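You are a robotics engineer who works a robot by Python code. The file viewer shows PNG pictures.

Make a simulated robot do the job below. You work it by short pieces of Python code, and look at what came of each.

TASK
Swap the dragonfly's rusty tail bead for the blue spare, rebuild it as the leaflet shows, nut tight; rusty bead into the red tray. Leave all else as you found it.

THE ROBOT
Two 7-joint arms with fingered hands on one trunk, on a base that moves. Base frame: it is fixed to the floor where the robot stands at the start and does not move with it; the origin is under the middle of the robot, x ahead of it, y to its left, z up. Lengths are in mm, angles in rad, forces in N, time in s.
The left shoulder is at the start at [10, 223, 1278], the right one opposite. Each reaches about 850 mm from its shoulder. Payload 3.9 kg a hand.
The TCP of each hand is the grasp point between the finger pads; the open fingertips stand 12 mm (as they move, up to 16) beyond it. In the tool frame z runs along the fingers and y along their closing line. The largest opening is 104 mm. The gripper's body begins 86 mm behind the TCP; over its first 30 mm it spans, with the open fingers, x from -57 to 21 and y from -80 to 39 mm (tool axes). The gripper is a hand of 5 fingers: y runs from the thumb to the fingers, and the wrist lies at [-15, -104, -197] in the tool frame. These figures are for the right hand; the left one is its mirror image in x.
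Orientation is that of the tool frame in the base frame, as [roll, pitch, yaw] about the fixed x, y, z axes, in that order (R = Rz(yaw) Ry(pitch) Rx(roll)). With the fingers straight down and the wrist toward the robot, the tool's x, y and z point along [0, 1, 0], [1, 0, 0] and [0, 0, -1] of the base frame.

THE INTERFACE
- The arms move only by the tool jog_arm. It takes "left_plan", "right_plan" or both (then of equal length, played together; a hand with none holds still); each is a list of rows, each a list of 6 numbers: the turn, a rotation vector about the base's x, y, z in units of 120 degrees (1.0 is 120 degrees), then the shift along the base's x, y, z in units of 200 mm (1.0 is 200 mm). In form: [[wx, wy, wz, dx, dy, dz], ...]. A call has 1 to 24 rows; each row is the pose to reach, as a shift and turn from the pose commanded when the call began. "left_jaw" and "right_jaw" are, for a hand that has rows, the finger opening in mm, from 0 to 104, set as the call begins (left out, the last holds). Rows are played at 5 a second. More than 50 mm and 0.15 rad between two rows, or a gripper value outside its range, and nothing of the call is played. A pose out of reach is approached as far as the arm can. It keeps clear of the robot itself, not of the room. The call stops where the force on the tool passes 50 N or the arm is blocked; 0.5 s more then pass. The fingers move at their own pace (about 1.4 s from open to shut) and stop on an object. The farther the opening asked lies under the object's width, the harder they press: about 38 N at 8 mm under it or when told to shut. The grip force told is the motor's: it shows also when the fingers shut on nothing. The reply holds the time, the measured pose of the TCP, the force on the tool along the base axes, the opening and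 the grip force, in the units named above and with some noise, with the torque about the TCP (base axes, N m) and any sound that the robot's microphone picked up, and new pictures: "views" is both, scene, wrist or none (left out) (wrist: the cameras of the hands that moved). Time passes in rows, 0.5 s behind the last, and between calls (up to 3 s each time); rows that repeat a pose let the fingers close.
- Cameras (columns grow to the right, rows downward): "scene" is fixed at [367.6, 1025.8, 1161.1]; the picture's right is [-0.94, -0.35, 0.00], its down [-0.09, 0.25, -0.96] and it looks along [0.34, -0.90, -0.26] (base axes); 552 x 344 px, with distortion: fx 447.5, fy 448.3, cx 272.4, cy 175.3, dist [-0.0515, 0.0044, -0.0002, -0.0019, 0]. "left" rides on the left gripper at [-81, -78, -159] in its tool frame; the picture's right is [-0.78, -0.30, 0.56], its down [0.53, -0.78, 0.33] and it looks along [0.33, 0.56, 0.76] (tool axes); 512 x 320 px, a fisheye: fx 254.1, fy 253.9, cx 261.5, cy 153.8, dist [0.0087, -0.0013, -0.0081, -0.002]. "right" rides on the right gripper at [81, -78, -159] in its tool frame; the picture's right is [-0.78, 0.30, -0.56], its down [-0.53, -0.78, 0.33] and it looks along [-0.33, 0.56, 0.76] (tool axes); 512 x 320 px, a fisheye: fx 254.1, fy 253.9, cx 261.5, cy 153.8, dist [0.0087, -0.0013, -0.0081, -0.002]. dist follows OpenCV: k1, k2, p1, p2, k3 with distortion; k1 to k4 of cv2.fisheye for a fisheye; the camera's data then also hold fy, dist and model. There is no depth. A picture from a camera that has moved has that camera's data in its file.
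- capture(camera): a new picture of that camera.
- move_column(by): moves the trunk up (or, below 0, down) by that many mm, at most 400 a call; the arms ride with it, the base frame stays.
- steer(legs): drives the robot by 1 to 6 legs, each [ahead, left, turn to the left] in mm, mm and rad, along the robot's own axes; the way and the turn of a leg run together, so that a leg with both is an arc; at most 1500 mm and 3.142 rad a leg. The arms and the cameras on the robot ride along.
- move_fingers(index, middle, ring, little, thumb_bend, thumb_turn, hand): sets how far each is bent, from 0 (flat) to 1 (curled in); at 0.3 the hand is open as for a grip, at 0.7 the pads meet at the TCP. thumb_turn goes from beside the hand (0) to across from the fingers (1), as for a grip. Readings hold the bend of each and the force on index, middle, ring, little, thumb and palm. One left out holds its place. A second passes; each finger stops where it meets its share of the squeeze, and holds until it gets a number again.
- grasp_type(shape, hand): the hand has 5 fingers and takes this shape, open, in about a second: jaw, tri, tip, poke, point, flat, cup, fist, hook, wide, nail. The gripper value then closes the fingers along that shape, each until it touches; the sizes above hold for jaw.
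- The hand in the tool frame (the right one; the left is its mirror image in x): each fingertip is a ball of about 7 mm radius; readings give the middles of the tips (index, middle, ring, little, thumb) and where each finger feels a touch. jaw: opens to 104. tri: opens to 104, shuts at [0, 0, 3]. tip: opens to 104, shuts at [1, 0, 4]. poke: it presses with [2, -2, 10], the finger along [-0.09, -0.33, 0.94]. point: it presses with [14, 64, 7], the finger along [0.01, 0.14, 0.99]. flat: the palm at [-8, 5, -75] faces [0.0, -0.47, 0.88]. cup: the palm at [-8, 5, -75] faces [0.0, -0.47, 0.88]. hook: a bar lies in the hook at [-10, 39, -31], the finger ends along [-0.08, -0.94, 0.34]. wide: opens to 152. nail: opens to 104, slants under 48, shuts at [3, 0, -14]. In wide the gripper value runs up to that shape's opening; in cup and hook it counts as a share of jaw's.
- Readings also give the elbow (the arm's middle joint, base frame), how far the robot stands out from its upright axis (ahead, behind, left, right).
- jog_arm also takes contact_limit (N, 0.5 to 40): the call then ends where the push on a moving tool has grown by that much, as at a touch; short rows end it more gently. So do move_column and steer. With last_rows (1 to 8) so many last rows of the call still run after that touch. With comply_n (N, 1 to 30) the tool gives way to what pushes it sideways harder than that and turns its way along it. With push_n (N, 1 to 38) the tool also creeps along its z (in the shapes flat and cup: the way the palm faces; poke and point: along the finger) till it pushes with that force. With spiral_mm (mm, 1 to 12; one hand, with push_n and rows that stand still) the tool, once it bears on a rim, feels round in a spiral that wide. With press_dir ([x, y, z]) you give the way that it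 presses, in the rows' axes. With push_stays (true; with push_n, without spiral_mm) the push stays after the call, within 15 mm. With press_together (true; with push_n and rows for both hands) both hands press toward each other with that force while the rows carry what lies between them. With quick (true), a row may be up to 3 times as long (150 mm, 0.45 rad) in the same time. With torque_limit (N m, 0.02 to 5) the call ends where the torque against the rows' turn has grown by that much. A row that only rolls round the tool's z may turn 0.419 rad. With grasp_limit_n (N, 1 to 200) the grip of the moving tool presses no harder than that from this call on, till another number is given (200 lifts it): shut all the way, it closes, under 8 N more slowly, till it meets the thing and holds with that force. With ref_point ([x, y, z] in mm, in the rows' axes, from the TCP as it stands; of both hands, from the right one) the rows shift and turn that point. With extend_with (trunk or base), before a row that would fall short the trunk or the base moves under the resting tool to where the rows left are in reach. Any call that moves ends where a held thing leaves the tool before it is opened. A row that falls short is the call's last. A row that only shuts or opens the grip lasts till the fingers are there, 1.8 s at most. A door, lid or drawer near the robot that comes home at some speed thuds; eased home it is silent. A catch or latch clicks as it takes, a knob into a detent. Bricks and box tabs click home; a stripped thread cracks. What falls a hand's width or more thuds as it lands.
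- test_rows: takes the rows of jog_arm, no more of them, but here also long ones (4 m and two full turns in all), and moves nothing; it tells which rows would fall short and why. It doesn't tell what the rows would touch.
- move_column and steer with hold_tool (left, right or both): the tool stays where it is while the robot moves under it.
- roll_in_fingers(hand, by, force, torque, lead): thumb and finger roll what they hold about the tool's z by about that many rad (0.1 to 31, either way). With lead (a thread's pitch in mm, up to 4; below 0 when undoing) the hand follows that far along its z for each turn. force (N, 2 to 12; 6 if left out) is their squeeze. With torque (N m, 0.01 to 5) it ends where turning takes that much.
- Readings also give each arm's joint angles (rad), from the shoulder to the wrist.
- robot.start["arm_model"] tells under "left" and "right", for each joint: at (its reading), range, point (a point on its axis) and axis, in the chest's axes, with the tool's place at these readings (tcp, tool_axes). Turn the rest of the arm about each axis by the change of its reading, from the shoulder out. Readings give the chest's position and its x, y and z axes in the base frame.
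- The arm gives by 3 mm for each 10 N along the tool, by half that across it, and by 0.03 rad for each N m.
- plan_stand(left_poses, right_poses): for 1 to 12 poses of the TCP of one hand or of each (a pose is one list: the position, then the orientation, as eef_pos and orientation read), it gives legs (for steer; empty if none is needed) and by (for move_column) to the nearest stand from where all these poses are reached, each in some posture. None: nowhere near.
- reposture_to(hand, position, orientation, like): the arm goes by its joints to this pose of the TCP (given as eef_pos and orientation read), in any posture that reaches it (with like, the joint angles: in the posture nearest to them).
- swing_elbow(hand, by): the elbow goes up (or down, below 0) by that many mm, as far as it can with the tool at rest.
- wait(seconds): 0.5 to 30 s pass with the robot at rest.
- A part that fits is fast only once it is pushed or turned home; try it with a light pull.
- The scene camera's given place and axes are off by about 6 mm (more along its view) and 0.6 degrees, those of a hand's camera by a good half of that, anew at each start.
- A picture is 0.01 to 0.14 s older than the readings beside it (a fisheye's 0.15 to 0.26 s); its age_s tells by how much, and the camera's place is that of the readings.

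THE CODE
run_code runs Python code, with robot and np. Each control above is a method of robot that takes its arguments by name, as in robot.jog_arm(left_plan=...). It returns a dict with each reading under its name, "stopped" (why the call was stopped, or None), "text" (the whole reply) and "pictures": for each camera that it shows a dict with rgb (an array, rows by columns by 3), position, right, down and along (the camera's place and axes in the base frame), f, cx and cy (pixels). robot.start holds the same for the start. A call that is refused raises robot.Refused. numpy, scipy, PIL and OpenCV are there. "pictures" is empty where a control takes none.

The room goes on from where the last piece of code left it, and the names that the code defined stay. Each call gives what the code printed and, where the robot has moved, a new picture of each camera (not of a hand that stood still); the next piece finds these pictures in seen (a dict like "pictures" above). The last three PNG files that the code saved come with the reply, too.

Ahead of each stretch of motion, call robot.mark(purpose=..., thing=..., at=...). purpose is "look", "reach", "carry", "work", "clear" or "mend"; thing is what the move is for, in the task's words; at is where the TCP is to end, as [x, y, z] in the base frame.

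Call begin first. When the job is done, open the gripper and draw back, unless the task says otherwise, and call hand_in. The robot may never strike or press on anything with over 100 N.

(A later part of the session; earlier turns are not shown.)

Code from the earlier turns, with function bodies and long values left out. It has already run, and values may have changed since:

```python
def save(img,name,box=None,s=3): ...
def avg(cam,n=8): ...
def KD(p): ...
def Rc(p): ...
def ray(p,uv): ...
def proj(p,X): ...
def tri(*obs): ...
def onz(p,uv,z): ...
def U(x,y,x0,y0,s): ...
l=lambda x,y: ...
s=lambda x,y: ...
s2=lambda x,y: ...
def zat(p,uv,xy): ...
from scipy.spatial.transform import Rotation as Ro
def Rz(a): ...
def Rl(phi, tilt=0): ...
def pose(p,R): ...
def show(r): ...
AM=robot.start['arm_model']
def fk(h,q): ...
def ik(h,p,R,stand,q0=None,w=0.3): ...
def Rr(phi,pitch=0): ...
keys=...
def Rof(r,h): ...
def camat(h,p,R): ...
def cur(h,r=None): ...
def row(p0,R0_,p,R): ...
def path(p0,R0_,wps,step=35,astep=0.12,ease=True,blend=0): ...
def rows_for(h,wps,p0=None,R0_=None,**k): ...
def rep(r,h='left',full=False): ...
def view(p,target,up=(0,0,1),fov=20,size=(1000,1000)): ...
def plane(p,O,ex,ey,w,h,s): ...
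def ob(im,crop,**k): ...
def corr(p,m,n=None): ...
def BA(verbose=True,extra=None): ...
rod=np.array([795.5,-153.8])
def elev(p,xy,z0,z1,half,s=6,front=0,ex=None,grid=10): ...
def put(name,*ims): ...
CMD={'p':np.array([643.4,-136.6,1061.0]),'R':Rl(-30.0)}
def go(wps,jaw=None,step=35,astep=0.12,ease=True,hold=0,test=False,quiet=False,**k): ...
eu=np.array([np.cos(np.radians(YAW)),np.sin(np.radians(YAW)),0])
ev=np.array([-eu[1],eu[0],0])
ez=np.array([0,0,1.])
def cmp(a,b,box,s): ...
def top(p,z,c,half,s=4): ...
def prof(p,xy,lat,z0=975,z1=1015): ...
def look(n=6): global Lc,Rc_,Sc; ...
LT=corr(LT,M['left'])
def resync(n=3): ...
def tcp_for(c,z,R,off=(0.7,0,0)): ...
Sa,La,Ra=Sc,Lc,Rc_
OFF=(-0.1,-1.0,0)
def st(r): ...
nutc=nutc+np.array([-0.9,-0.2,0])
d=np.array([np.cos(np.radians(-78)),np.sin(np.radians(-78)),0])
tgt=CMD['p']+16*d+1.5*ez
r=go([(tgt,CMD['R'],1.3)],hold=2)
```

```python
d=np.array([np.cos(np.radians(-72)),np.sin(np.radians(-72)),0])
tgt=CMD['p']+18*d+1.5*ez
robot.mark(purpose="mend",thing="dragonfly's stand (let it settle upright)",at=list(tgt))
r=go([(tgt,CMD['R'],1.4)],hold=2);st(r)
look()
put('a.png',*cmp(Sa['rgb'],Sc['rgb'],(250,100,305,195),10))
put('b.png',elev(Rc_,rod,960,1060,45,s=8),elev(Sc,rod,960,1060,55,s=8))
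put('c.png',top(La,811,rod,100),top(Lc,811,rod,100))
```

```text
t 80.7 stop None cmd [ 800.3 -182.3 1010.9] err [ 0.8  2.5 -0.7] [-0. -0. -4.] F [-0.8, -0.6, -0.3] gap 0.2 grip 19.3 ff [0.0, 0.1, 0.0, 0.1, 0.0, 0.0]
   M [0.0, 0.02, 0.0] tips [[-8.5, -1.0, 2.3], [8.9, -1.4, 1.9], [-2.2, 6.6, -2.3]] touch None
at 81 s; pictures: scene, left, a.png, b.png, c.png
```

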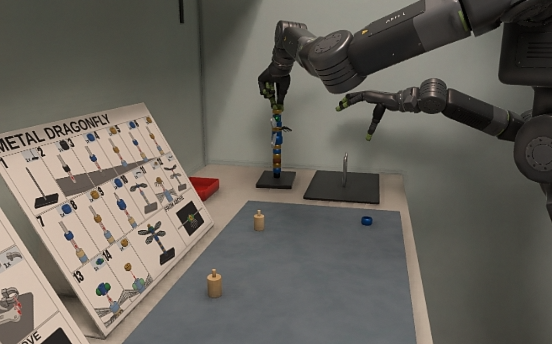

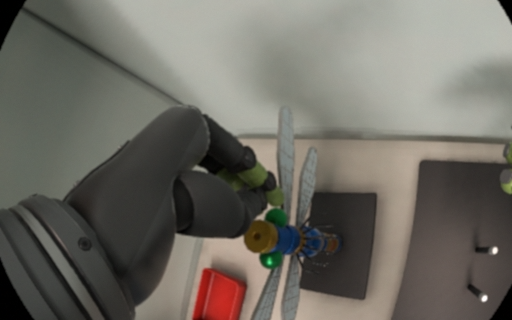

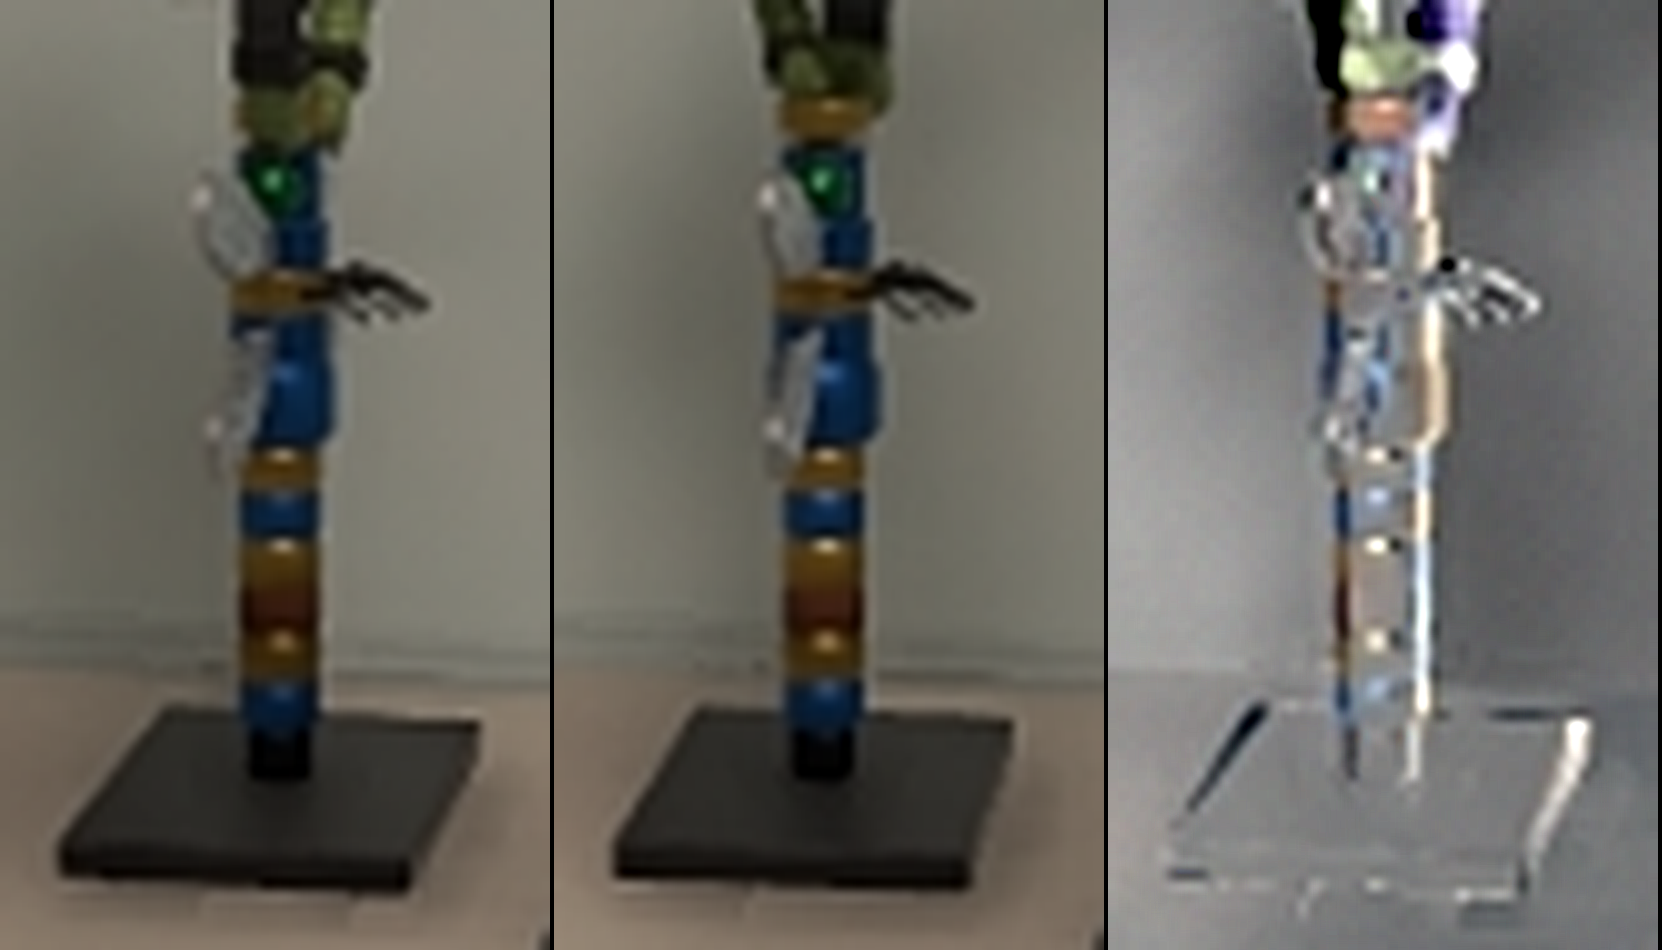

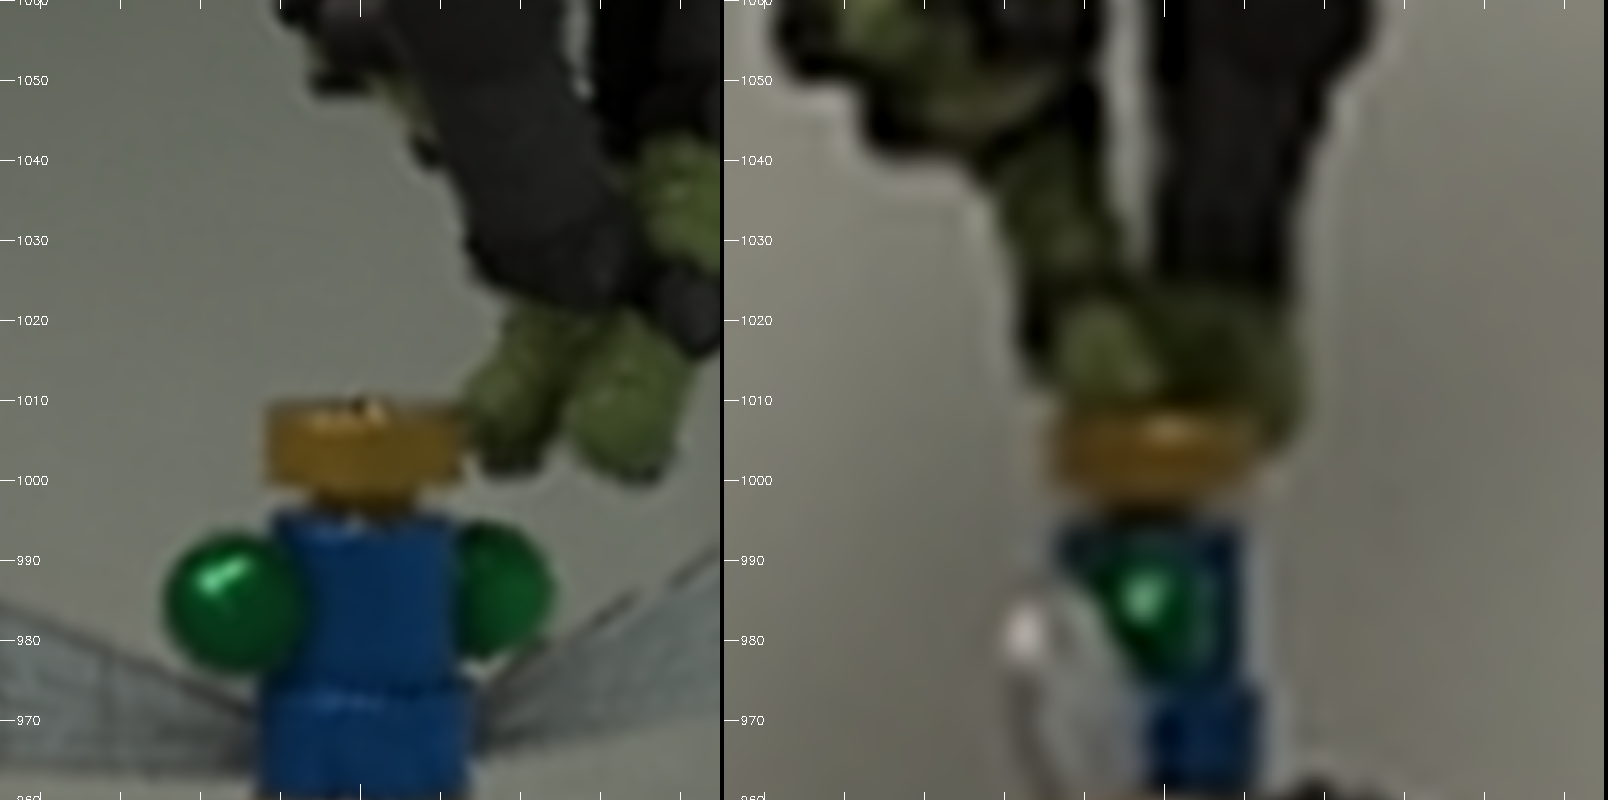

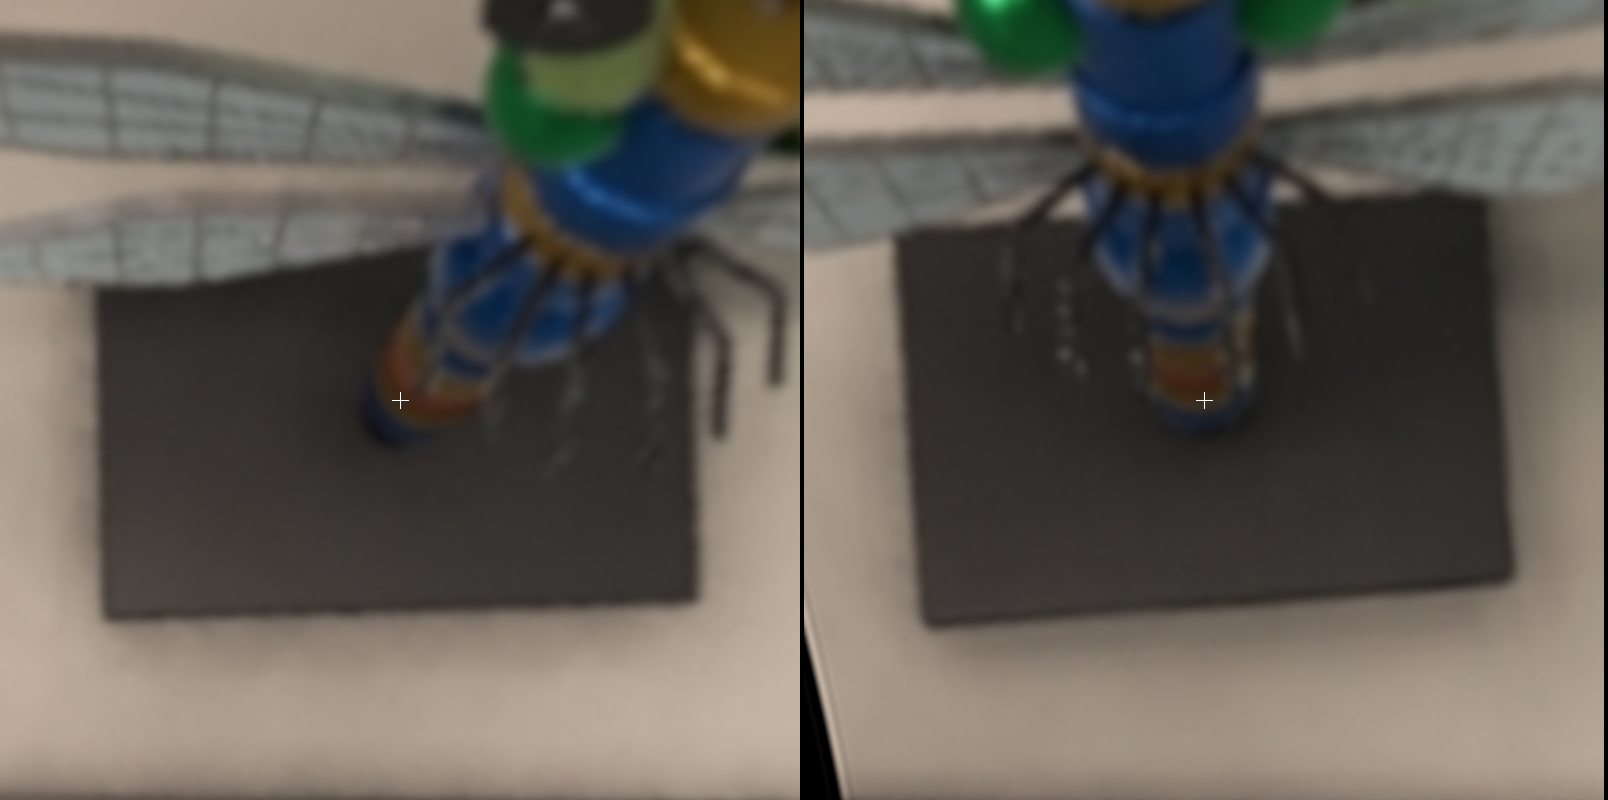

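```python
# stand pose from the left picture
def corners(p,pts,c,half=100,s=4):
    O=np.array([c[0],c[1],811])+half*eu+half*ev
    return np.array([O-ev*x/s-eu*y/s for x,y in pts])
cs=corners(Lc,[(926-804,627),(1515-804,578),(1483-804,187),(895-804,236)],rod);print(cs,cs.mean(0),np.degrees(np.arctan2(*(cs[0]-cs[1])[[1,0]]))-90)
SY=13.3;su=np.array([np.cos(np.radians(SY)),np.sin(np.radians(SY)),0]);sv=np.array([-su[1],su[0],0])
rod3=np.array([796.3,-153.5,0])
Pp=rod3-24*su-42*sv+811*ez;print(Pp)
for dz in (-120,-150,-180,-220):
    stn=(136,-13,-30,dz);print(dz)
    for ph,pi in ((0,22),(8,22),(0,26)):
        R=Rr(ph,pi);tp=Pp-R@np.array([2,-2,10.])
        q,e,el=ik('right',tp,R,stn,q0=r['right_joint angles']);print('  R',ph,pi,np.round(q,2).tolist(),round(e,1),el.round(),'wrist',(tp+R@[-15,-104,-197]).round(),'cam',(tp+R@[81,-78,-159]).round())
    for k,(p,R) in {'n-85':([796,-153,1010],Rl(-85)),'n25':([796,-153,1020],Rl(25)),'n+':([796,-153,1050],Rl(8)),**{k:keys[k] for k in('rust','peg2','spare','tray')}}.items():
        q,e,el=ik('left',p,R,stn,q0=r['left_joint angles']);print('  ',k,np.round(q,2).tolist(),round(e,1),el.round())
R=Rr(0,22);tp=Pp-R@np.array([2,-2,10.])
print(robot.plan_stand(left_poses=[pose([796,-153,1010],Rl(-85)),pose([796,-153,1020],Rl(25))],right_poses=[pose(tp,R)])['text'])
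```

```text
[[ 728.9  -93.7  811. ]
 [ 763.3 -237.4  811. ]
 [ 858.7 -214.7  811. ]
 [ 824.3  -71.2  811. ]] [ 793.8 -154.3  811. ] 13.455591138648586
[ 782.6 -199.9  811. ]
-120
  R 0 22 [0.94, -0.27, -0.76, 0.67, 0.21, -0.55, 0.29] 0.0 [ 310. -254.  985.] wrist [ 610. -217.  965.] cam [ 649. -121.  939.]
  R 8 22 [0.97, -0.26, -0.72, 0.62, 0.53, -0.51, -0.09] 0.0 [ 313. -260.  992.] wrist [ 615. -241.  965.] cam [ 639. -140.  939.]
  R 0 26 [0.91, -0.23, -0.83, 0.74, 0.16, -0.49, 0.4] 0.0 [ 301. -263.  974.] wrist [ 600. -217.  952.] cam [ 640. -121.  930.]
   n-85 [1.33, 0.39, -0.65, 0.84, 1.24, -1.49, -0.71] 0.0 [ 576.  124. 1101.]
   n25 [1.36, 0.21, -0.86, 1.02, 0.31, -1.9, 1.3] 0.0 [ 560.   62. 1103.]
   n+ [1.37, 0.29, -0.83, 1.14, 0.42, -1.83, 1.06] 0.0 [ 569.   88. 1108.]
   rust [0.69, 0.38, -0.46, 1.46, 0.24, -1.22, 1.25] 0.0 [494. 167. 930.]
   peg2 [-0.17, 0.59, 1.17, 1.69, 0.63, -1.51, -0.25] 0.0 [323. 364. 897.]
   spare [-0.09, 1.59, -1.07, 2.48, -0.52, -0.98, 2.71] 20.0 [ 428.  455. 1143.]
   tray [0.82, 0.52, -0.48, 0.97, 0.13, -1.04, 1.59] 0.0 [527. 197. 973.]
-150
  R 0 22 [0.95, -0.26, -0.74, 0.77, 0.21, -0.65, 0.28] 0.0 [ 310. -259.  957.] wrist [ 610. -217.  965.] cam [ 649. -121.  939.]
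  R 8 22 [0.98, -0.24, -0.71, 0.72, 0.49, -0.6, -0.04] 0.0 [ 312. -268.  963.] wrist [ 615. -241.  965.] cam [ 639. -140.  939.]
  R 0 26 [0.92, -0.21, -0.8, 0.83, 0.17, -0.58, 0.37] 0.0 [ 301. -269.  946.] wrist [ 600. -217.  952.] cam [ 640. -121.  930.]
   n-85 [1.39, 0.38, -0.64, 0.81, 1.24, -1.54, -0.7] 0.0 [ 577.  118. 1089.]
   n25 [1.42, 0.2, -0.86, 0.99, 0.33, -1.93, 1.28] 0.0 [ 561.   58. 1093.]
   n+ [1.44, 0.28, -0.83, 1.11, 0.44, -1.85, 1.03] 0.0 [ 570.   82. 1099.]
   rust [0.73, 0.39, -0.47, 1.5, 0.28, -1.29, 1.25] 0.0 [504. 167. 912.]
   peg2 [-0.1, 0.61, 1.2, 1.72, 0.6, -1.61, -0.27] 0.0 [342. 362. 871.]
   spare [-0.23, 1.72, -0.92, 2.48, -0.6, -0.86, 2.89] 38.9 [ 437.  448. 1158.]
   tray [0.84, 0.54, -0.47, 1.04, 0.16, -1.12, 1.56] 0.0 [532. 202. 950.]
-180
  R 0 22 [0.97, -0.25, -0.72, 0.84, 0.22, -0.73, 0.27] 0.0 [ 312. -263.  932.] wrist [ 610. -217.  965.] cam [ 649. -121.  939.]
  R 8 22 [0.99, -0.23, -0.69, 0.8, 0.47, -0.69, -0.01] 0.0 [ 314. -272.  938.] wrist [ 615. -241.  965.] cam [ 639. -140.  939.]
  R 0 26 [0.94, -0.21, -0.77, 0.9, 0.19, -0.67, 0.35] 0.0 [ 303. -272.  921.] wrist [ 600. -217.  952.] cam [ 640. -121.  930.]
   n-85 [1.46, 0.36, -0.64, 0.77, 1.23, -1.58, -0.7] 0.0 [ 578.  111. 1079.]
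   n25 [1.49, 0.19, -0.87, 0.94, 0.35, -1.95, 1.25] 0.0 [ 561.   53. 1084.]
   n+ [1.51, 0.26, -0.84, 1.06, 0.46, -1.87, 1.01] 0.0 [ 569.   77. 1091.]
   rust [0.79, 0.4, -0.47, 1.53, 0.31, -1.36, 1.25] 0.0 [515. 165. 895.]
   peg2 [-0.03, 0.65, 1.22, 1.74, 0.57, -1.72, -0.28] 0.0 [362. 361. 848.]
   spare [0.1, 1.84, -1.16, 2.48, -0.61, -0.66, 2.97] 55.0 [ 418.  453. 1166.]
   tray [0.87, 0.56, -0.46, 1.09, 0.18, -1.19, 1.54] 0.0 [537. 205. 929.]
-220
  R 0 22 [1.01, -0.25, -0.68, 0.91, 0.23, -0.83, 0.26] 0.0 [ 317. -266.  902.] wrist [ 610. -217.  965.] cam [ 649. -121.  939.]
  R 8 22 [1.03, -0.23, -0.66, 0.87, 0.45, -0.79, 0.01] 0.0 [ 318. -276.  908.] wrist [ 615. -241.  965.] cam [ 639. -140.  939.]
  R 0 26 [0.97, -0.21, -0.74, 0.97, 0.21, -0.77, 0.32] 0.0 [ 309. -275.  890.] wrist [ 600. -217.  952.] cam [ 640. -121.  930.]
   n-85 [1.56, 0.33, -0.63, 0.67, 1.22, -1.62, -0.71] 0.0 [ 576.  101. 1070.]
   n25 [1.59, 0.17, -0.88, 0.86, 0.38, -1.96, 1.21] 0.0 [ 558.   46. 1075.]
   n+ [1.61, 0.24, -0.85, 0.97, 0.48, -1.88, 0.97] 0.0 [ 566.   69. 1082.]
   rust [0.86, 0.42, -0.48, 1.55, 0.35, -1.44, 1.26] 0.0 [528. 162. 874.]
   peg2 [0.07, 0.71, 1.23, 1.76, 0.52, -1.85, -0.31] 0.0 [392. 361. 822.]
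   spare [-0.27, 0.15, 0.83, 2.48, 0.96, -1.7, 0.52] 71.1 [227. 267. 743.]
   tray [0.93, 0.58, -0.46, 1.13, 0.21, -1.27, 1.51] 0.0 [545. 206. 904.]
legs: [[75.0, -75.0, 0.0]]
by: -300.0
at 81 s; pictures: scene
```

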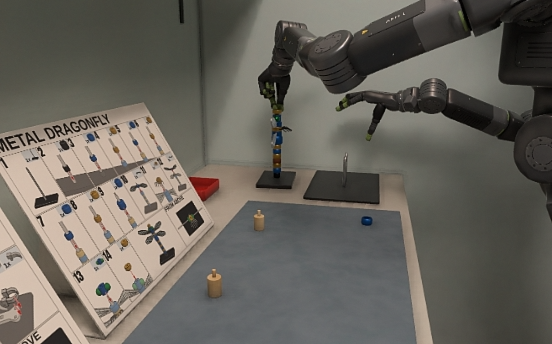

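```python
rod3=np.array([795.0,-153.8,0])
for (du,dv,ph,pi) in ((-24,-42,0,22),(-35,-42,0,26),(-35,-35,-10,30),(-35,0,0,35),(-35,45,15,45)):
    Pp=rod3+du*su+dv*sv+811*ez;R=Rr(ph,pi);tp=Pp-R@np.array([2,-2,10.])
    p0,R0_=cur('right')
    print(du,dv,ph,pi,tp,'wrist',(tp+R@[-15,-104,-197]).round())
    print('   ',robot.test_rows(right_plan=[row(p0,R0_,tp,R)])['text'].replace('\n',' | '))
    print('   ',robot.plan_stand(right_poses=[pose(tp,R)])['text'].replace('\n',' | '))
```

```text
-24 -42 0 22 [ 779.4 -202.2  821. ] wrist [ 609. -217.  965.]
    right hand would fall short: row 1 (row 1: the arm is stretched; short by 25.0 mm and 0.035 rad; the last pose is in reach with the trunk moved by -150.0 mm; with extend_with the robot looks for a place from which the rows are in reach) | right fingertips at the last pose, as now bent (base frame): [[834.0, -196.0, 839.0], [835.0, -213.0, 838.0], [834.0, -230.0, 842.0], [825.0, -245.0, 859.0], [725.0, -202.0, 796.0]]
    legs: [] | by: -300.0
-35 -42 0 26 [ 768.  -204.7  820.9] wrist [ 588. -220.  952.]
    right hand would fall short: row 1 (row 1: the arm would meet the robot's body; short by 15.0 mm and 0.017 rad; the last pose is in reach with the trunk moved by -150.0 mm; with extend_with the robot looks for a place from which the rows are in reach) | right fingertips at the last pose, as now bent (base frame): [[821.0, -198.0, 842.0], [822.0, -215.0, 842.0], [821.0, -232.0, 846.0], [811.0, -247.0, 862.0], [716.0, -204.0, 792.0]]
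    legs: [] | by: -300.0
-35 -35 -10 30 [ 765.4 -197.3  820.7] wrist [ 577. -179.  939.]
    right hand would fall short: row 1 (row 1: the arm would meet the robot's body; short by 21.0 mm and 0.017 rad; the last pose is in reach with the trunk moved by -100.0 mm; with extend_with the robot looks for a place from which the rows are in reach) | right fingertips at the last pose, as now bent (base frame): [[817.0, -200.0, 846.0], [815.0, -217.0, 846.0], [810.0, -233.0, 849.0], [797.0, -246.0, 864.0], [716.0, -188.0, 788.0]]
    legs: [] | by: -300.0
-35 0 0 35 [ 756.8 -163.9  820.3] wrist [ 559. -179.  922.]
    right hand would fall short: row 1 (row 1: the arm is stretched; short by 7.0 mm and 0.0 rad; the last pose is in reach with the trunk moved by -100.0 mm; with extend_with the robot looks for a place from which the rows are in reach) | right fingertips at the last pose, as now bent (base frame): [[806.0, -157.0, 850.0], [807.0, -174.0, 850.0], [805.0, -191.0, 853.0], [792.0, -206.0, 867.0], [709.0, -163.0, 783.0]]
    legs: [] | by: -300.0
-35 45 15 45 [ 745.6 -121.5  819.5] wrist [ 544. -191.  885.]
    right hand would fall short: row 1 (row 1: joint 7 at its end (1 is at the shoulder); short by 19.0 mm and 0.035 rad; the last pose is in reach with the trunk moved by -100.0 mm; with extend_with the robot looks for a place from which the rows are in reach) | right fingertips at the last pose, as now bent (base frame): [[785.0, -104.0, 857.0], [791.0, -120.0, 857.0], [793.0, -137.0, 860.0], [782.0, -156.0, 872.0], [707.0, -131.0, 775.0]]
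    legs: [] | by: -300.0
at 81 s; pictures: scene
```

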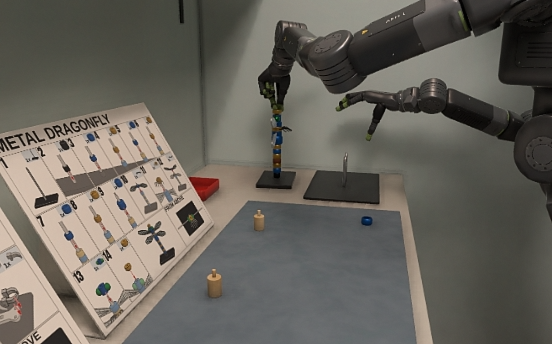

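```python
CMD['p']=CMD['p']+np.array([0.8,2.0,-0.5])
robot.mark(purpose="clear",thing="nut",at=list(CMD['p']+35*ez))
r=go([(CMD['p']+35*ez,CMD['R'],15)])
robot.mark(purpose="reach",thing="dragonfly's base plate (to hold it down)",at=[783,-214,821])
r=robot.grasp_type(shape='poke',hand='right');rep(r,'right');print(r['right_fingertips'])
r=robot.move_column(by=-150,hold_tool='both');rep(r,'left',True)
```

```text
t 81.8 stop None cmd [ 801.1 -180.3 1045.4] err [-2.1  1.4  0.4] [-3. -1. -4.] F [-0.4, 0.0, 0.2] gap 0.2 grip 19.4 ff [0.0, 0.1, 0.0, 0.0, 0.0, 0.0]
t 83.4 stop None | right [591.2, -227.9, 975.9] [140.    0.2  80.2] F [0.1, -0.8, 0.1] M [0.01, 0.02, 0.02] gap 0.2 grip 0.1 ff [0.0, 0.0, 0.0, 0.1, 0.1, 0.0]
[[1.7, 3.3, 3.4], [-9.5, -4.1, -42.2], [-25.0, -8.1, -49.1], [-37.6, -7.9, -55.5], [9.9, 1.6, -38.5]]
time_s: 86.3
left_eef_pos: [799.6, -178.9, 1047.9]
left_orientation: [3.139, 0.001, 0.781]
left_ft_force: [-0.2, 0.4, -1.0]
left_moment: [-0.02, -0.01, 0.01]
left_finger_gap: 0.2
left_gripper_force: 20.3
left_shape: tri
left_bend: [0.72, 0.73, 1.0, 1.0, 0.78, 1.0]
left_finger forces: [0.1, 0.0, 0.0, 0.1, 0.0, 0.0]
left_fingertips: [[-9.2, -0.5, 1.5], [7.8, -1.1, 0.1], [25.4, -3.7, -65.0], [36.6, -6.2, -70.0], [-2.2, 6.7, -1.7]]
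left_joint angles: [1.466, 0.436, -0.747, 1.223, 0.908, -1.548, 0.236]
left_elbow: [598.3, 122.4, 1080.2]
right_eef_pos: [590.2, -228.6, 976.4]
right_orientation: [2.439, 0.004, 1.401]
right_ft_force: [-0.9, -0.1, -0.9]
right_moment: [0.02, 0.01, -0.03]
right_finger_gap: 0.2
right_gripper_force: 0.0
right_shape: poke
right_bend: [0.71, 0.93, 0.95, 0.96, 1.0, 1.0]
right_finger forces: [0.1, 0.0, 0.1, 0.0, 0.0, 0.0]
right_fingertips: [[1.9, -0.9, 2.7], [-8.7, -4.1, -47.9], [-25.2, -6.9, -55.8], [-36.7, -7.7, -60.8], [6.3, -3.7, -40.8]]
right_joint angles: [0.607, 0.075, -0.749, 2.149, -0.195, -1.269, 0.52]
right_elbow: [202.6, -323.2, 847.6]
trunk travel left (down, up): [-241.0, 150.0]
robot x, y, heading: [136.1, -12.8, -0.526]
stands out: [704.0, 397.0, 430.0, 310.0]
chest position: [132.1, -10.3, 1124.9]
chest axes: [[0.8635, -0.4973, -0.084], [0.499, 0.8666, -0.0009], [0.0733, -0.0412, 0.9965]]
at 86 s; pictures: scene, right, left
```

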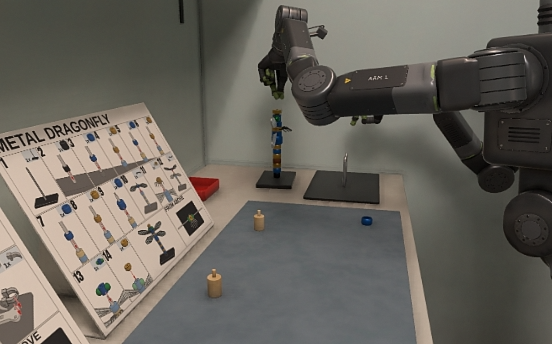

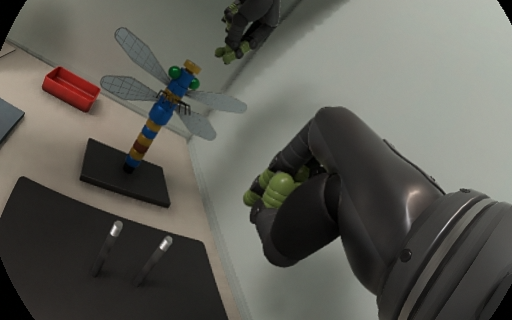

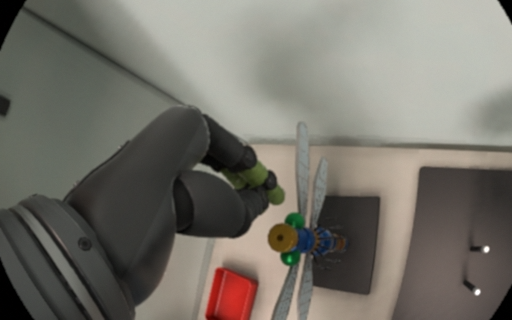

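```python
look(8);Rb=Rc_;Lb=Lc;Sb=Sc
RH=Rz(2)@Ro.from_euler('x',8,degrees=True).as_matrix()@Rr(0,24)
Pp=rod3-22*su-55*sv+811*ez;tpH=Pp-RH@np.array([2,-2,10.]);print(Pp,tpH)
wR=[(tpH+[-75,-4,75],RH),(tpH+[-25,-2,28],RH,25),(tpH+[-3,0,10],RH,14)]
RC={'p':np.array([590.6,-228.3,976.0]),'R':cur('right')[1]}
pts=path(RC['p'],RC['R'],wR,step=28)
for p,R in pts:
    print(p.round(),'wrist',(p+R@[-15,-104,-197]).round(),'thumb base',(p+R@[0,-70,-116]).round(),'cam',(p+R@[81,-78,-159]).round(),'knuckle',(p+R@[23,41,-75]).round(),'little',(p+R@[-58,0,-100]).round())
rwR=[row(RC['p'],RC['R'],p,R) for p,R in pts]
print(robot.test_rows(right_plan=rwR)['text'])
print(robot.test_rows(right_plan=rwR+[row(RC['p'],RC['R'],tpH-12*ez,RH)])['text'])
save(Lc['rgb'],'b.png',(220,170,350,300),8)
```

```text
[ 786.2 -212.4  811. ] [ 784.1 -215.8  820.6]
[ 602. -227.  968.] wrist [ 398. -213. 1057.] thumb base [ 476. -209. 1015.] cam [ 456. -124. 1044.] knuckle [ 591. -203. 1053.] little [ 532. -276. 1046.]
[ 625. -226.  953.] wrist [ 425. -223. 1053.] thumb base [ 501. -214. 1007.] cam [ 479. -131. 1040.] knuckle [ 617. -205. 1038.] little [ 561. -280. 1032.]
[ 648. -224.  937.] wrist [ 454. -233. 1047.] thumb base [ 527. -220.  998.] cam [ 502. -139. 1035.] knuckle [ 644. -206. 1024.] little [ 591. -283. 1018.]
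[ 671. -223.  922.] wrist [ 484. -243. 1041.] thumb base [ 553. -225.  989.] cam [ 527. -147. 1029.] knuckle [ 671. -207. 1009.] little [ 620. -287. 1004.]
[ 694. -221.  906.] wrist [ 514. -253. 1035.] thumb base [ 580. -231.  979.] cam [ 553. -155. 1023.] knuckle [ 697. -208.  994.] little [ 651. -290.  988.]
[ 715. -220.  890.] wrist [ 541. -260. 1024.] thumb base [ 604. -234.  967.] cam [ 577. -160. 1014.] knuckle [ 722. -208.  978.] little [ 677. -291.  972.]
[ 733. -219.  873.] wrist [ 559. -259. 1007.] thumb base [ 622. -234.  950.] cam [ 595. -159.  997.] knuckle [ 740. -208.  961.] little [ 695. -290.  955.]
[ 751. -218.  856.] wrist [ 577. -258.  990.] thumb base [ 640. -233.  933.] cam [ 613. -159.  980.] knuckle [ 758. -207.  944.] little [ 713. -290.  939.]
[ 765. -217.  844.] wrist [ 591. -257.  978.] thumb base [ 654. -232.  920.] cam [ 627. -158.  967.] knuckle [ 772. -206.  931.] little [ 727. -289.  926.]
[ 776. -216.  835.] wrist [ 602. -256.  969.] thumb base [ 665. -231.  912.] cam [ 638. -157.  959.] knuckle [ 782. -205.  923.] little [ 738. -288.  917.]
[ 781. -216.  831.] wrist [ 607. -256.  965.] thumb base [ 670. -230.  907.] cam [ 643. -156.  954.] knuckle [ 788. -205.  918.] little [ 743. -287.  913.]
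every row is in reach
right fingertips at the last pose, as now bent (base frame): [[782.0, -212.0, 826.0], [759.0, -230.0, 869.0], [754.0, -247.0, 873.0], [751.0, -260.0, 876.0], [762.0, -215.0, 866.0]]
every row is in reach
right fingertips at the last pose, as now bent (base frame): [[785.0, -212.0, 804.0], [762.0, -230.0, 847.0], [757.0, -247.0, 851.0], [754.0, -260.0, 854.0], [765.0, -215.0, 844.0]]
at 86 s; pictures: scene, b.png
```

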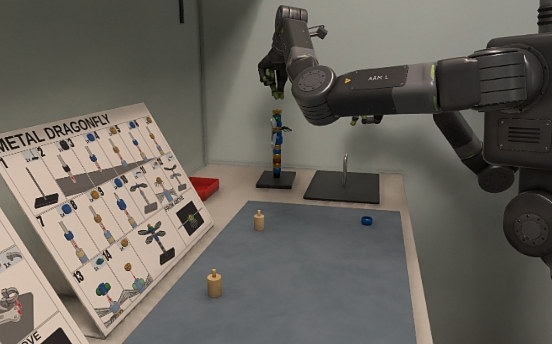

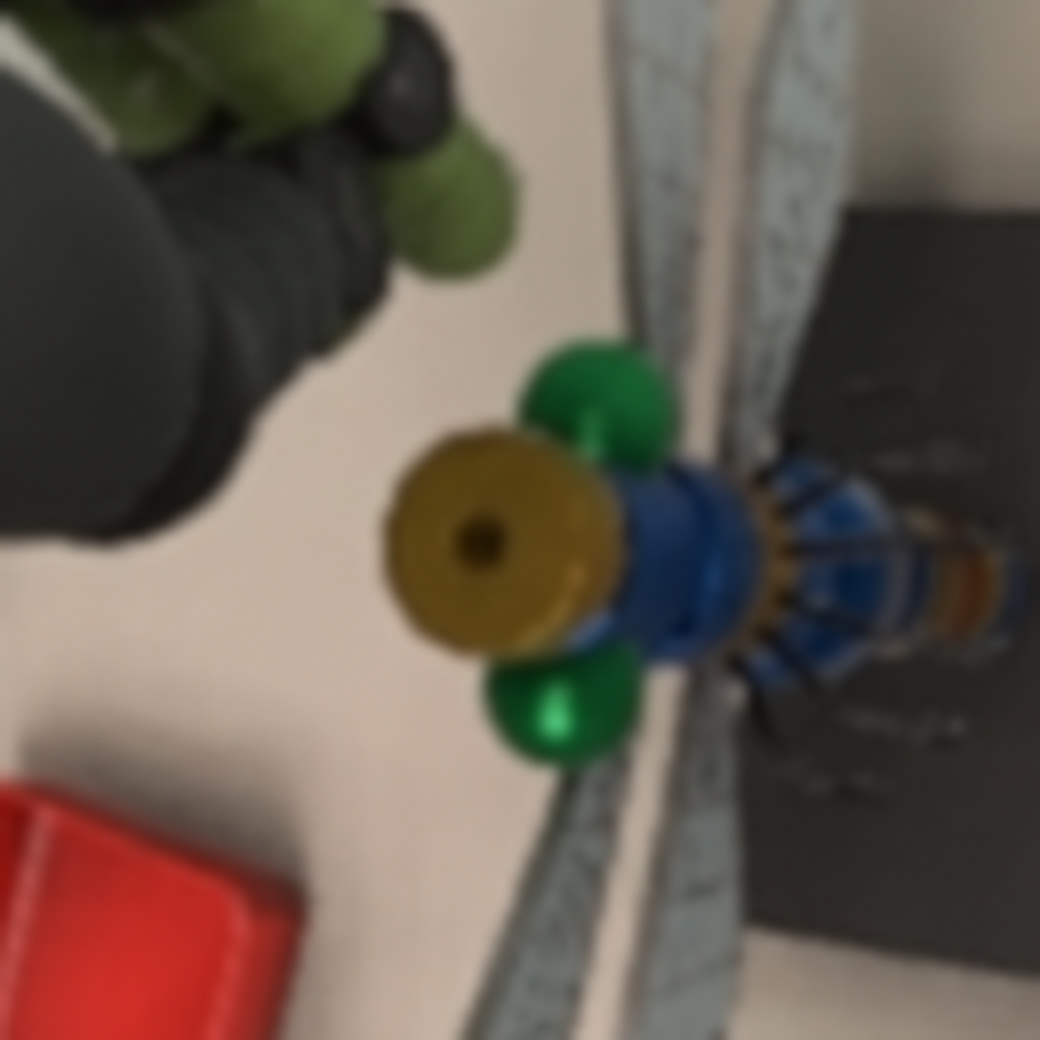

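```python
CMD['p']=np.array([799.4,-178.9,1047.0]);CMD['R']=Rl(-45.2)
t=onz(LT,U(481,542,220,170,8),37.5);nutc=CMD['p']+CMD['R']@t;print(t,nutc)
ptsL=path(CMD['p'],CMD['R'],[(tcp_for(nutc,1040,Rl(-70),(0.3,-0.7,0)),Rl(-70)),(tcp_for(nutc,1023,Rl(-80),(0.3,-0.7,0)),Rl(-80),8)],astep=0.07,step=6)
print(len(ptsL),len(pts))
while len(ptsL)<len(pts): ptsL.append(ptsL[-1])
while len(pts)<len(ptsL): pts.append(pts[-1])
rwL=[row(CMD['p'],CMD['R'],p,R) for p,R in ptsL];rwR=[row(RC['p'],RC['R'],p,R) for p,R in pts]
print(robot.test_rows(left_plan=rwL,right_plan=rwR)['text'])
robot.mark(purpose="reach",thing="dragonfly's base plate (to hold it down)",at=list(tpH))
r=robot.jog_arm(left_plan=rwL,right_plan=rwR,left_jaw=42)
rep(r,'left');rep(r,'right');print(r['right_elbow'],r['right_joint angles'],r['left_joint angles'],r['chest position'])
CMD['p'],CMD['R']=ptsL[-1];RC['p'],RC['R']=pts[-1];print(CMD['p'],RC['p'])
look()
save(Lc['rgb'],'b.png',(200,130,330,260),8)
save(Sc['rgb'],'a.png',(240,80,420,210),7)
```

```text
[ 17.3 -20.1  37.5] [ 797.5 -152.5 1009.5]
10 11
every row is in reach
left fingertips at the last pose, as now bent (base frame): [[788.0, -154.0, 1020.0], [805.0, -151.0, 1021.0], [821.0, -145.0, 1087.0], [833.0, -141.0, 1092.0], [797.0, -161.0, 1024.0]]
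right fingertips at the last pose, as now bent (base frame): [[782.0, -212.0, 826.0], [759.0, -230.0, 869.0], [754.0, -247.0, 873.0], [751.0, -260.0, 876.0], [762.0, -215.0, 866.0]]
t 87.3 stop stopped in row 3 (right hand): the arm was blocked (forearm on something outside); the commanded pose is now the measured one | left [799.7, -175.3, 1045.4] [179.9   0.2  41.4] F [-0.7, -0.5, 0.2] M [0.01, -0.01, 0.02] gap 37.9 grip 0.2 ff [0.0, 0.0, 0.1, 0.0, 0.1, 0.0]
    ["left joints allow a turn about the tool's z of: [0.873, -1.745]", "right joints allow a turn about the tool's z of: [0.698, -4.363]", 'the right forearm leant on something, up to 29 N', 'stops so far: 1', 'stopped in row 3 (right hand): the arm was blocked (forearm on something outside); the commanded pose is now the measured one']
t 87.3 stop stopped in row 3 (right hand): the arm was blocked (forearm on something outside); the commanded pose is now the measured one | right [611.4, -223.7, 958.8] [142.8  -1.3  82.1] F [-0.7, -0.3, -0.6] M [0.02, 0.01, -0.01] gap 0.2 grip 0.1 ff [0.0, 0.0, 0.0, 0.1, 0.1, 0.0]
    ["left joints allow a turn about the tool's z of: [0.873, -1.745]", "right joints allow a turn about the tool's z of: [0.698, -4.363]", 'the right forearm leant on something, up to 29 N', 'stops so far: 1', 'stopped in row 3 (right hand): the arm was blocked (forearm on something outside); the commanded pose is now the measured one']
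[211.8, -347.2, 864.1] [0.695, 0.126, -0.799, 2.054, -0.096, -1.236, 0.616] [1.459, 0.443, -0.737, 1.215, 0.942, -1.538, 0.171] [131.4, -9.5, 1124.7]
[ 797.3 -153.2 1023. ] [ 781.1 -215.8  830.6]
at 87 s; pictures: scene, right, left, b.png, a.png
```

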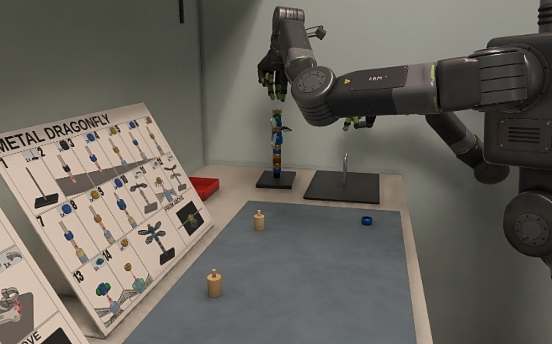

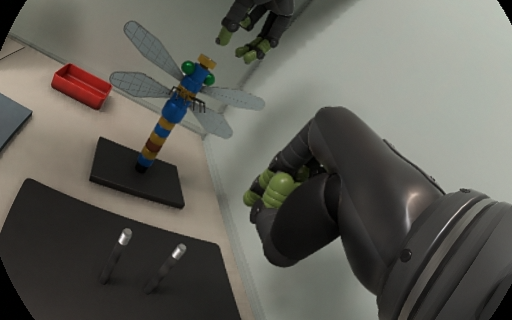

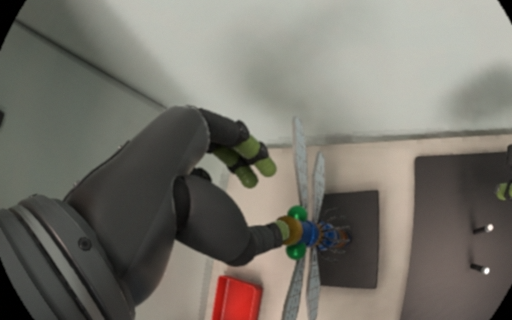

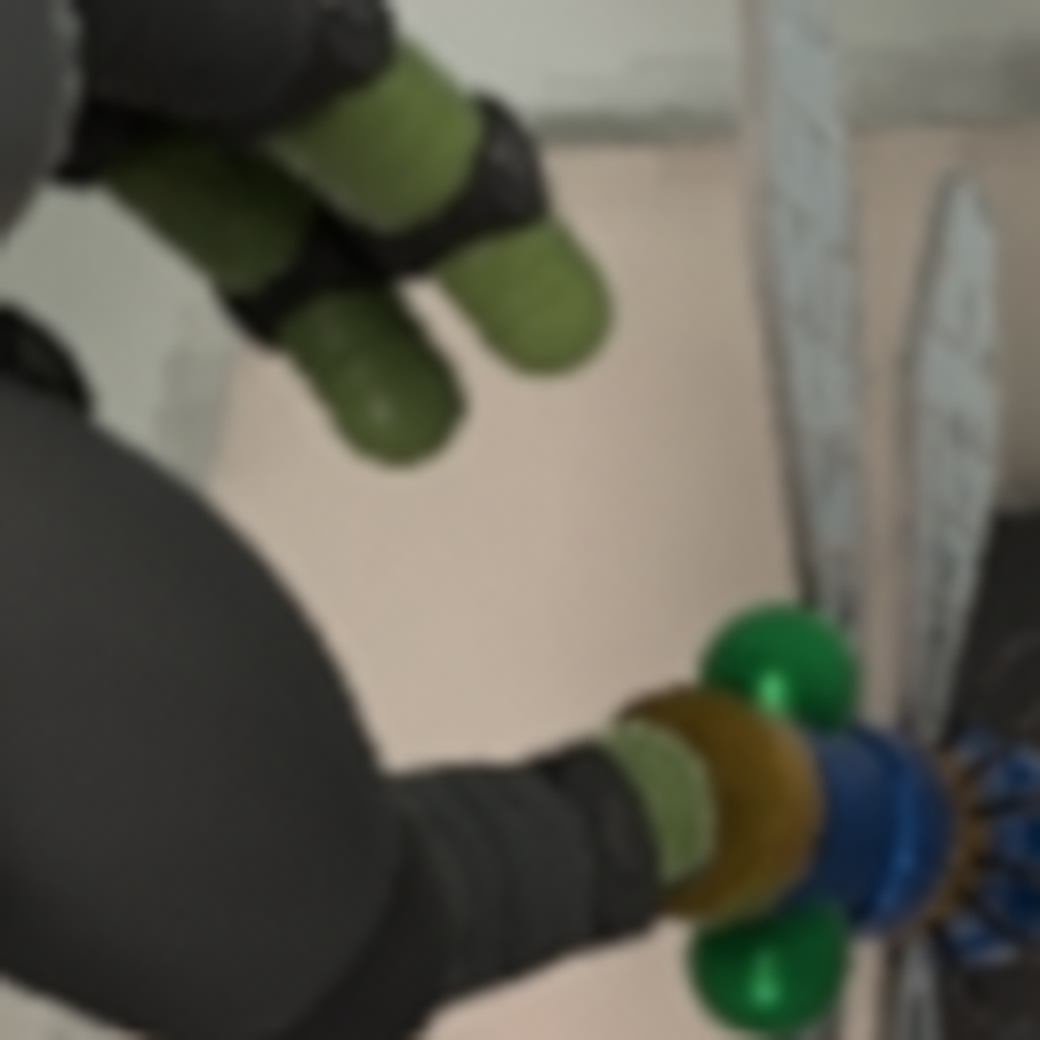

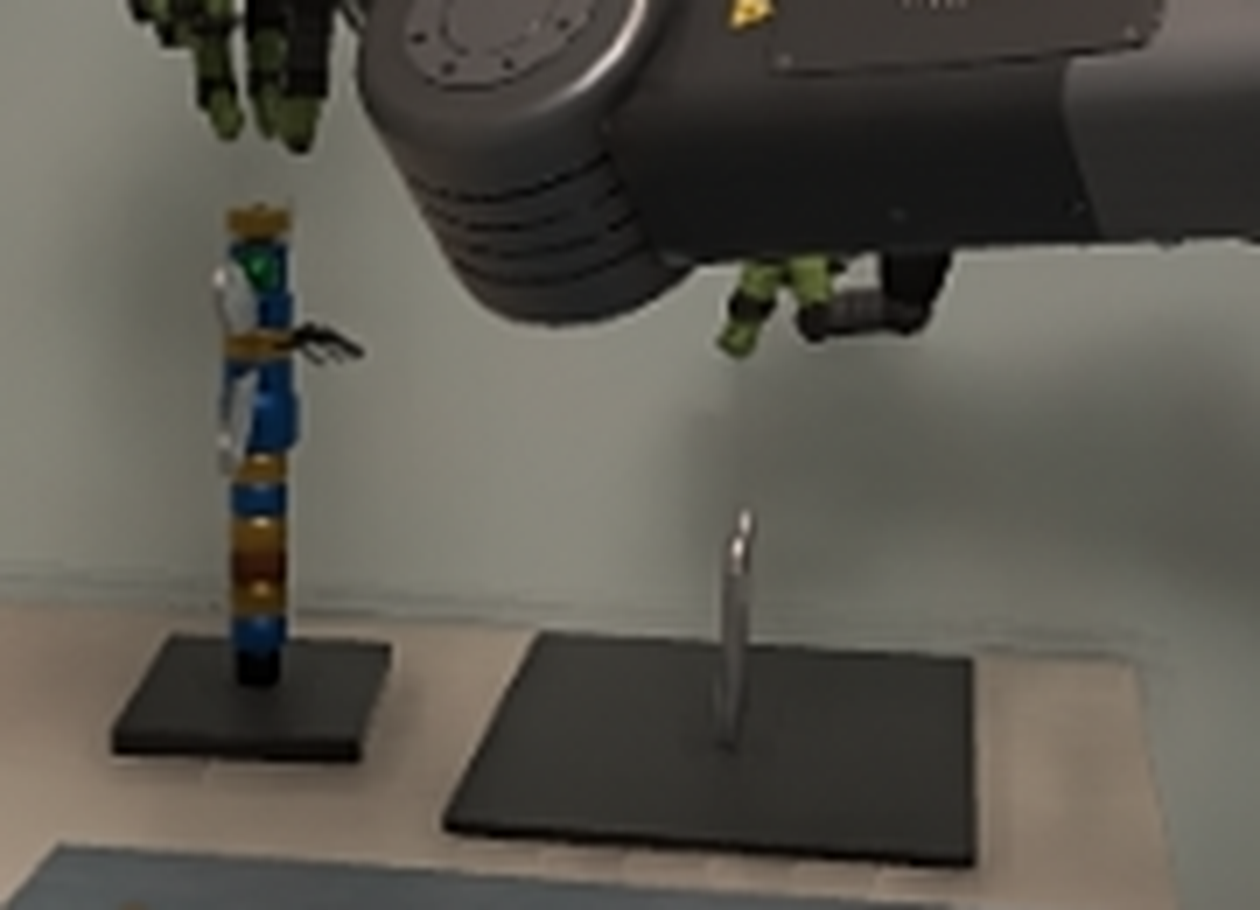

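```python
print(r['text'])
CMD['p'],CMD['R']=cur('left');RC['p'],RC['R']=cur('right')
def chest(r): return np.array(r['chest position']),np.array(r['chest axes']).T
def track(h,q,poses,c,Rch,sub=4):
    q=np.array(q,float);out=[];rg=np.array(AM[h]['range'])
    t0,Rr0,_=fk(h,q);prev=(c+Rch@t0,Rch@Rr0)
    for p,R in poses:
        for pp,RR in path(prev[0],prev[1],[(p,R)],step=8,astep=.03,ease=False):
            pc=Rch.T@(pp-c);Rq=Rch.T@RR
            for it in range(3):
                t,Rr_,_=fk(h,q);e=np.r_[(pc-t)/1000,Ro.from_matrix(Rq@Rr_.T).as_rotvec()]
                J=np.zeros((6,7))
                for j in range(7):
                    d=np.zeros(7);d[j]=1e-5;t2,R2_,_=fk(h,q+d);J[:,j]=np.r_[(t2-t)/1000,Ro.from_matrix(R2_@Rr_.T).as_rotvec()]/1e-5
                q=q+np.linalg.pinv(J)@e
        prev=(p,R);P=fk(h,q)[2];out.append((q.copy(),c+Rch@P[3],c+Rch@P[1],c+Rch@P[5]))
    return out
c,Rch=chest(r)
o=track('right',[0.607,0.075,-0.749,2.149,-0.195,-1.269,0.52],[cur('right')],c,Rch)
print(o[0][0].round(3).tolist(),o[0][1],o[0][2])
wally=lambda x:-368+0.153*(x-440)
for sh in (0,60,90):
    c2=c+sh*ev
    RH=Rz(0)@Ro.from_euler('x',4,degrees=True).as_matrix()@Rr(0,24);tpH=Pp-RH@np.array([2,-2,10.])
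    wR=[(tpH+[-75,0,75],RH),(tpH+[-25,-2,28],RH,25),(tpH+[-3,0,10],RH,14)]
    pts=path(RC['p']+sh*ev,RC['R'],wR,step=28)
    o=track('right',r['right_joint angles'],pts,c2,Rch)
    print(sh)
    for q,el,s_,w_ in o[::2]+[o[-1]]: print('  ',q.round(2).tolist(),el.round(),'wall gap',round(el[1]-wally(el[0])),round(np.linalg.norm(w_-s_)))
```

```text
time_s: 87.3
left_eef_pos: [799.7, -175.3, 1045.4]
left_orientation: [3.14, 0.004, 0.722]
left_ft_force: [-0.7, -0.5, 0.2]
left_moment: [0.01, -0.01, 0.02]
left_finger_gap: 37.9
left_gripper_force: 0.2
left_shape: tri
left_bend: [0.55, 0.54, 0.95, 0.96, 0.55, 1.0]
left_finger forces: [0.0, 0.0, 0.1, 0.0, 0.1, 0.0]
left_fingertips: [[-9.2, 27.3, 4.0], [8.8, 28.1, 3.9], [25.4, -6.7, -55.0], [35.9, -8.2, -61.6], [0.5, -27.5, 3.2]]
left_joint angles: [1.459, 0.443, -0.737, 1.215, 0.942, -1.538, 0.171]
left_elbow: [597.2, 124.9, 1079.9]
right_eef_pos: [611.4, -223.7, 958.8]
right_orientation: [2.493, -0.023, 1.433]
right_ft_force: [-0.7, -0.3, -0.6]
right_moment: [0.02, 0.01, -0.01]
right_finger_gap: 0.2
right_gripper_force: 0.1
right_shape: poke
right_bend: [0.71, 0.93, 0.95, 0.96, 1.0, 1.0]
right_finger forces: [0.0, 0.0, 0.0, 0.1, 0.1, 0.0]
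right_fingertips: [[1.9, -0.9, 2.7], [-8.7, -4.1, -47.9], [-25.2, -6.9, -55.8], [-36.7, -7.7, -60.8], [6.3, -3.7, -40.8]]
right_joint angles: [0.695, 0.126, -0.799, 2.054, -0.096, -1.236, 0.616]
right_elbow: [211.8, -347.2, 864.1]
left joints allow a turn about the tool's z of: [0.873, -1.745]
right joints allow a turn about the tool's z of: [0.698, -4.363]
the right forearm leant on something, up to 29 N
trunk travel left (down, up): [-241.0, 150.0]
robot x, y, heading: [136.2, -12.8, -0.526]
stands out: [722.0, 397.0, 433.0, 322.0]
chest position: [131.4, -9.5, 1124.7]
chest axes: [[0.8636, -0.4972, -0.083], [0.4988, 0.8667, -0.0021], [0.073, -0.0396, 0.9965]]
stops so far: 1
stopped in row 3 (right hand): the arm was blocked (forearm on something outside); the commanded pose is now the measured one
[0.634, 0.064, -0.73, 2.05, -0.111, -1.224, 0.517] [ 209.4 -321.1  851.3] [  53.7 -221.9 1122.7]
0
   [0.72, 0.12, -0.79, 2.0, -0.05, -1.21, 0.61] [ 219. -346.  867.] wall gap 56 376
   [0.81, 0.07, -0.79, 1.75, 0.12, -1.12, 0.54] [ 247. -344.  887.] wall gap 54 435
   [0.9, 0.0, -0.8, 1.47, 0.26, -1.01, 0.45] [ 276. -335.  910.] wall gap 58 495
   [0.94, -0.06, -0.81, 1.23, 0.26, -0.85, 0.42] [ 292. -319.  919.] wall gap 71 538
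   [0.98, -0.12, -0.82, 1.04, 0.27, -0.73, 0.4] [ 307. -305.  931.] wall gap 84 567
   [0.99, -0.14, -0.82, 0.99, 0.28, -0.7, 0.39] [ 310. -301.  934.] wall gap 87 573
60
   [0.72, 0.13, -0.79, 2.0, -0.04, -1.21, 0.6] [ 207. -290.  868.] wall gap 113 374
   [0.81, 0.13, -0.76, 1.78, 0.15, -1.1, 0.53] [ 227. -303.  888.] wall gap 98 429
   [0.92, 0.11, -0.76, 1.51, 0.35, -0.99, 0.4] [ 252. -309.  914.] wall gap 88 488
   [0.97, 0.05, -0.77, 1.26, 0.41, -0.85, 0.32] [ 272. -296.  927.] wall gap 98 533
   [1.02, -0.03, -0.79, 1.02, 0.44, -0.7, 0.27] [ 292. -278.  940.] wall gap 113 569
   [1.05, -0.08, -0.79, 0.88, 0.47, -0.62, 0.23] [ 304. -266.  950.] wall gap 123 587
   [1.05, -0.08, -0.79, 0.88, 0.47, -0.62, 0.23] [ 304. -266.  950.] wall gap 123 587
90
   [0.71, 0.14, -0.78, 2.01, -0.04, -1.21, 0.6] [ 202. -262.  868.] wall gap 143 373
   [0.8, 0.16, -0.75, 1.81, 0.15, -1.1, 0.53] [ 216. -278.  887.] wall gap 124 422
   [0.9, 0.16, -0.74, 1.57, 0.34, -0.99, 0.41] [ 236. -290.  911.] wall gap 110 475
   [0.99, 0.11, -0.75, 1.3, 0.49, -0.87, 0.28] [ 259. -287.  932.] wall gap 109 525
   [1.03, 0.03, -0.77, 1.05, 0.52, -0.72, 0.21] [ 280. -267.  943.] wall gap 125 565
   [1.08, -0.04, -0.78, 0.85, 0.57, -0.61, 0.14] [ 298. -251.  957.] wall gap 139 590
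   [1.09, -0.06, -0.79, 0.8, 0.59, -0.58, 0.12] [ 302. -246.  961.] wall gap 143 596
at 87 s; pictures: none, as the robot has not moved
```

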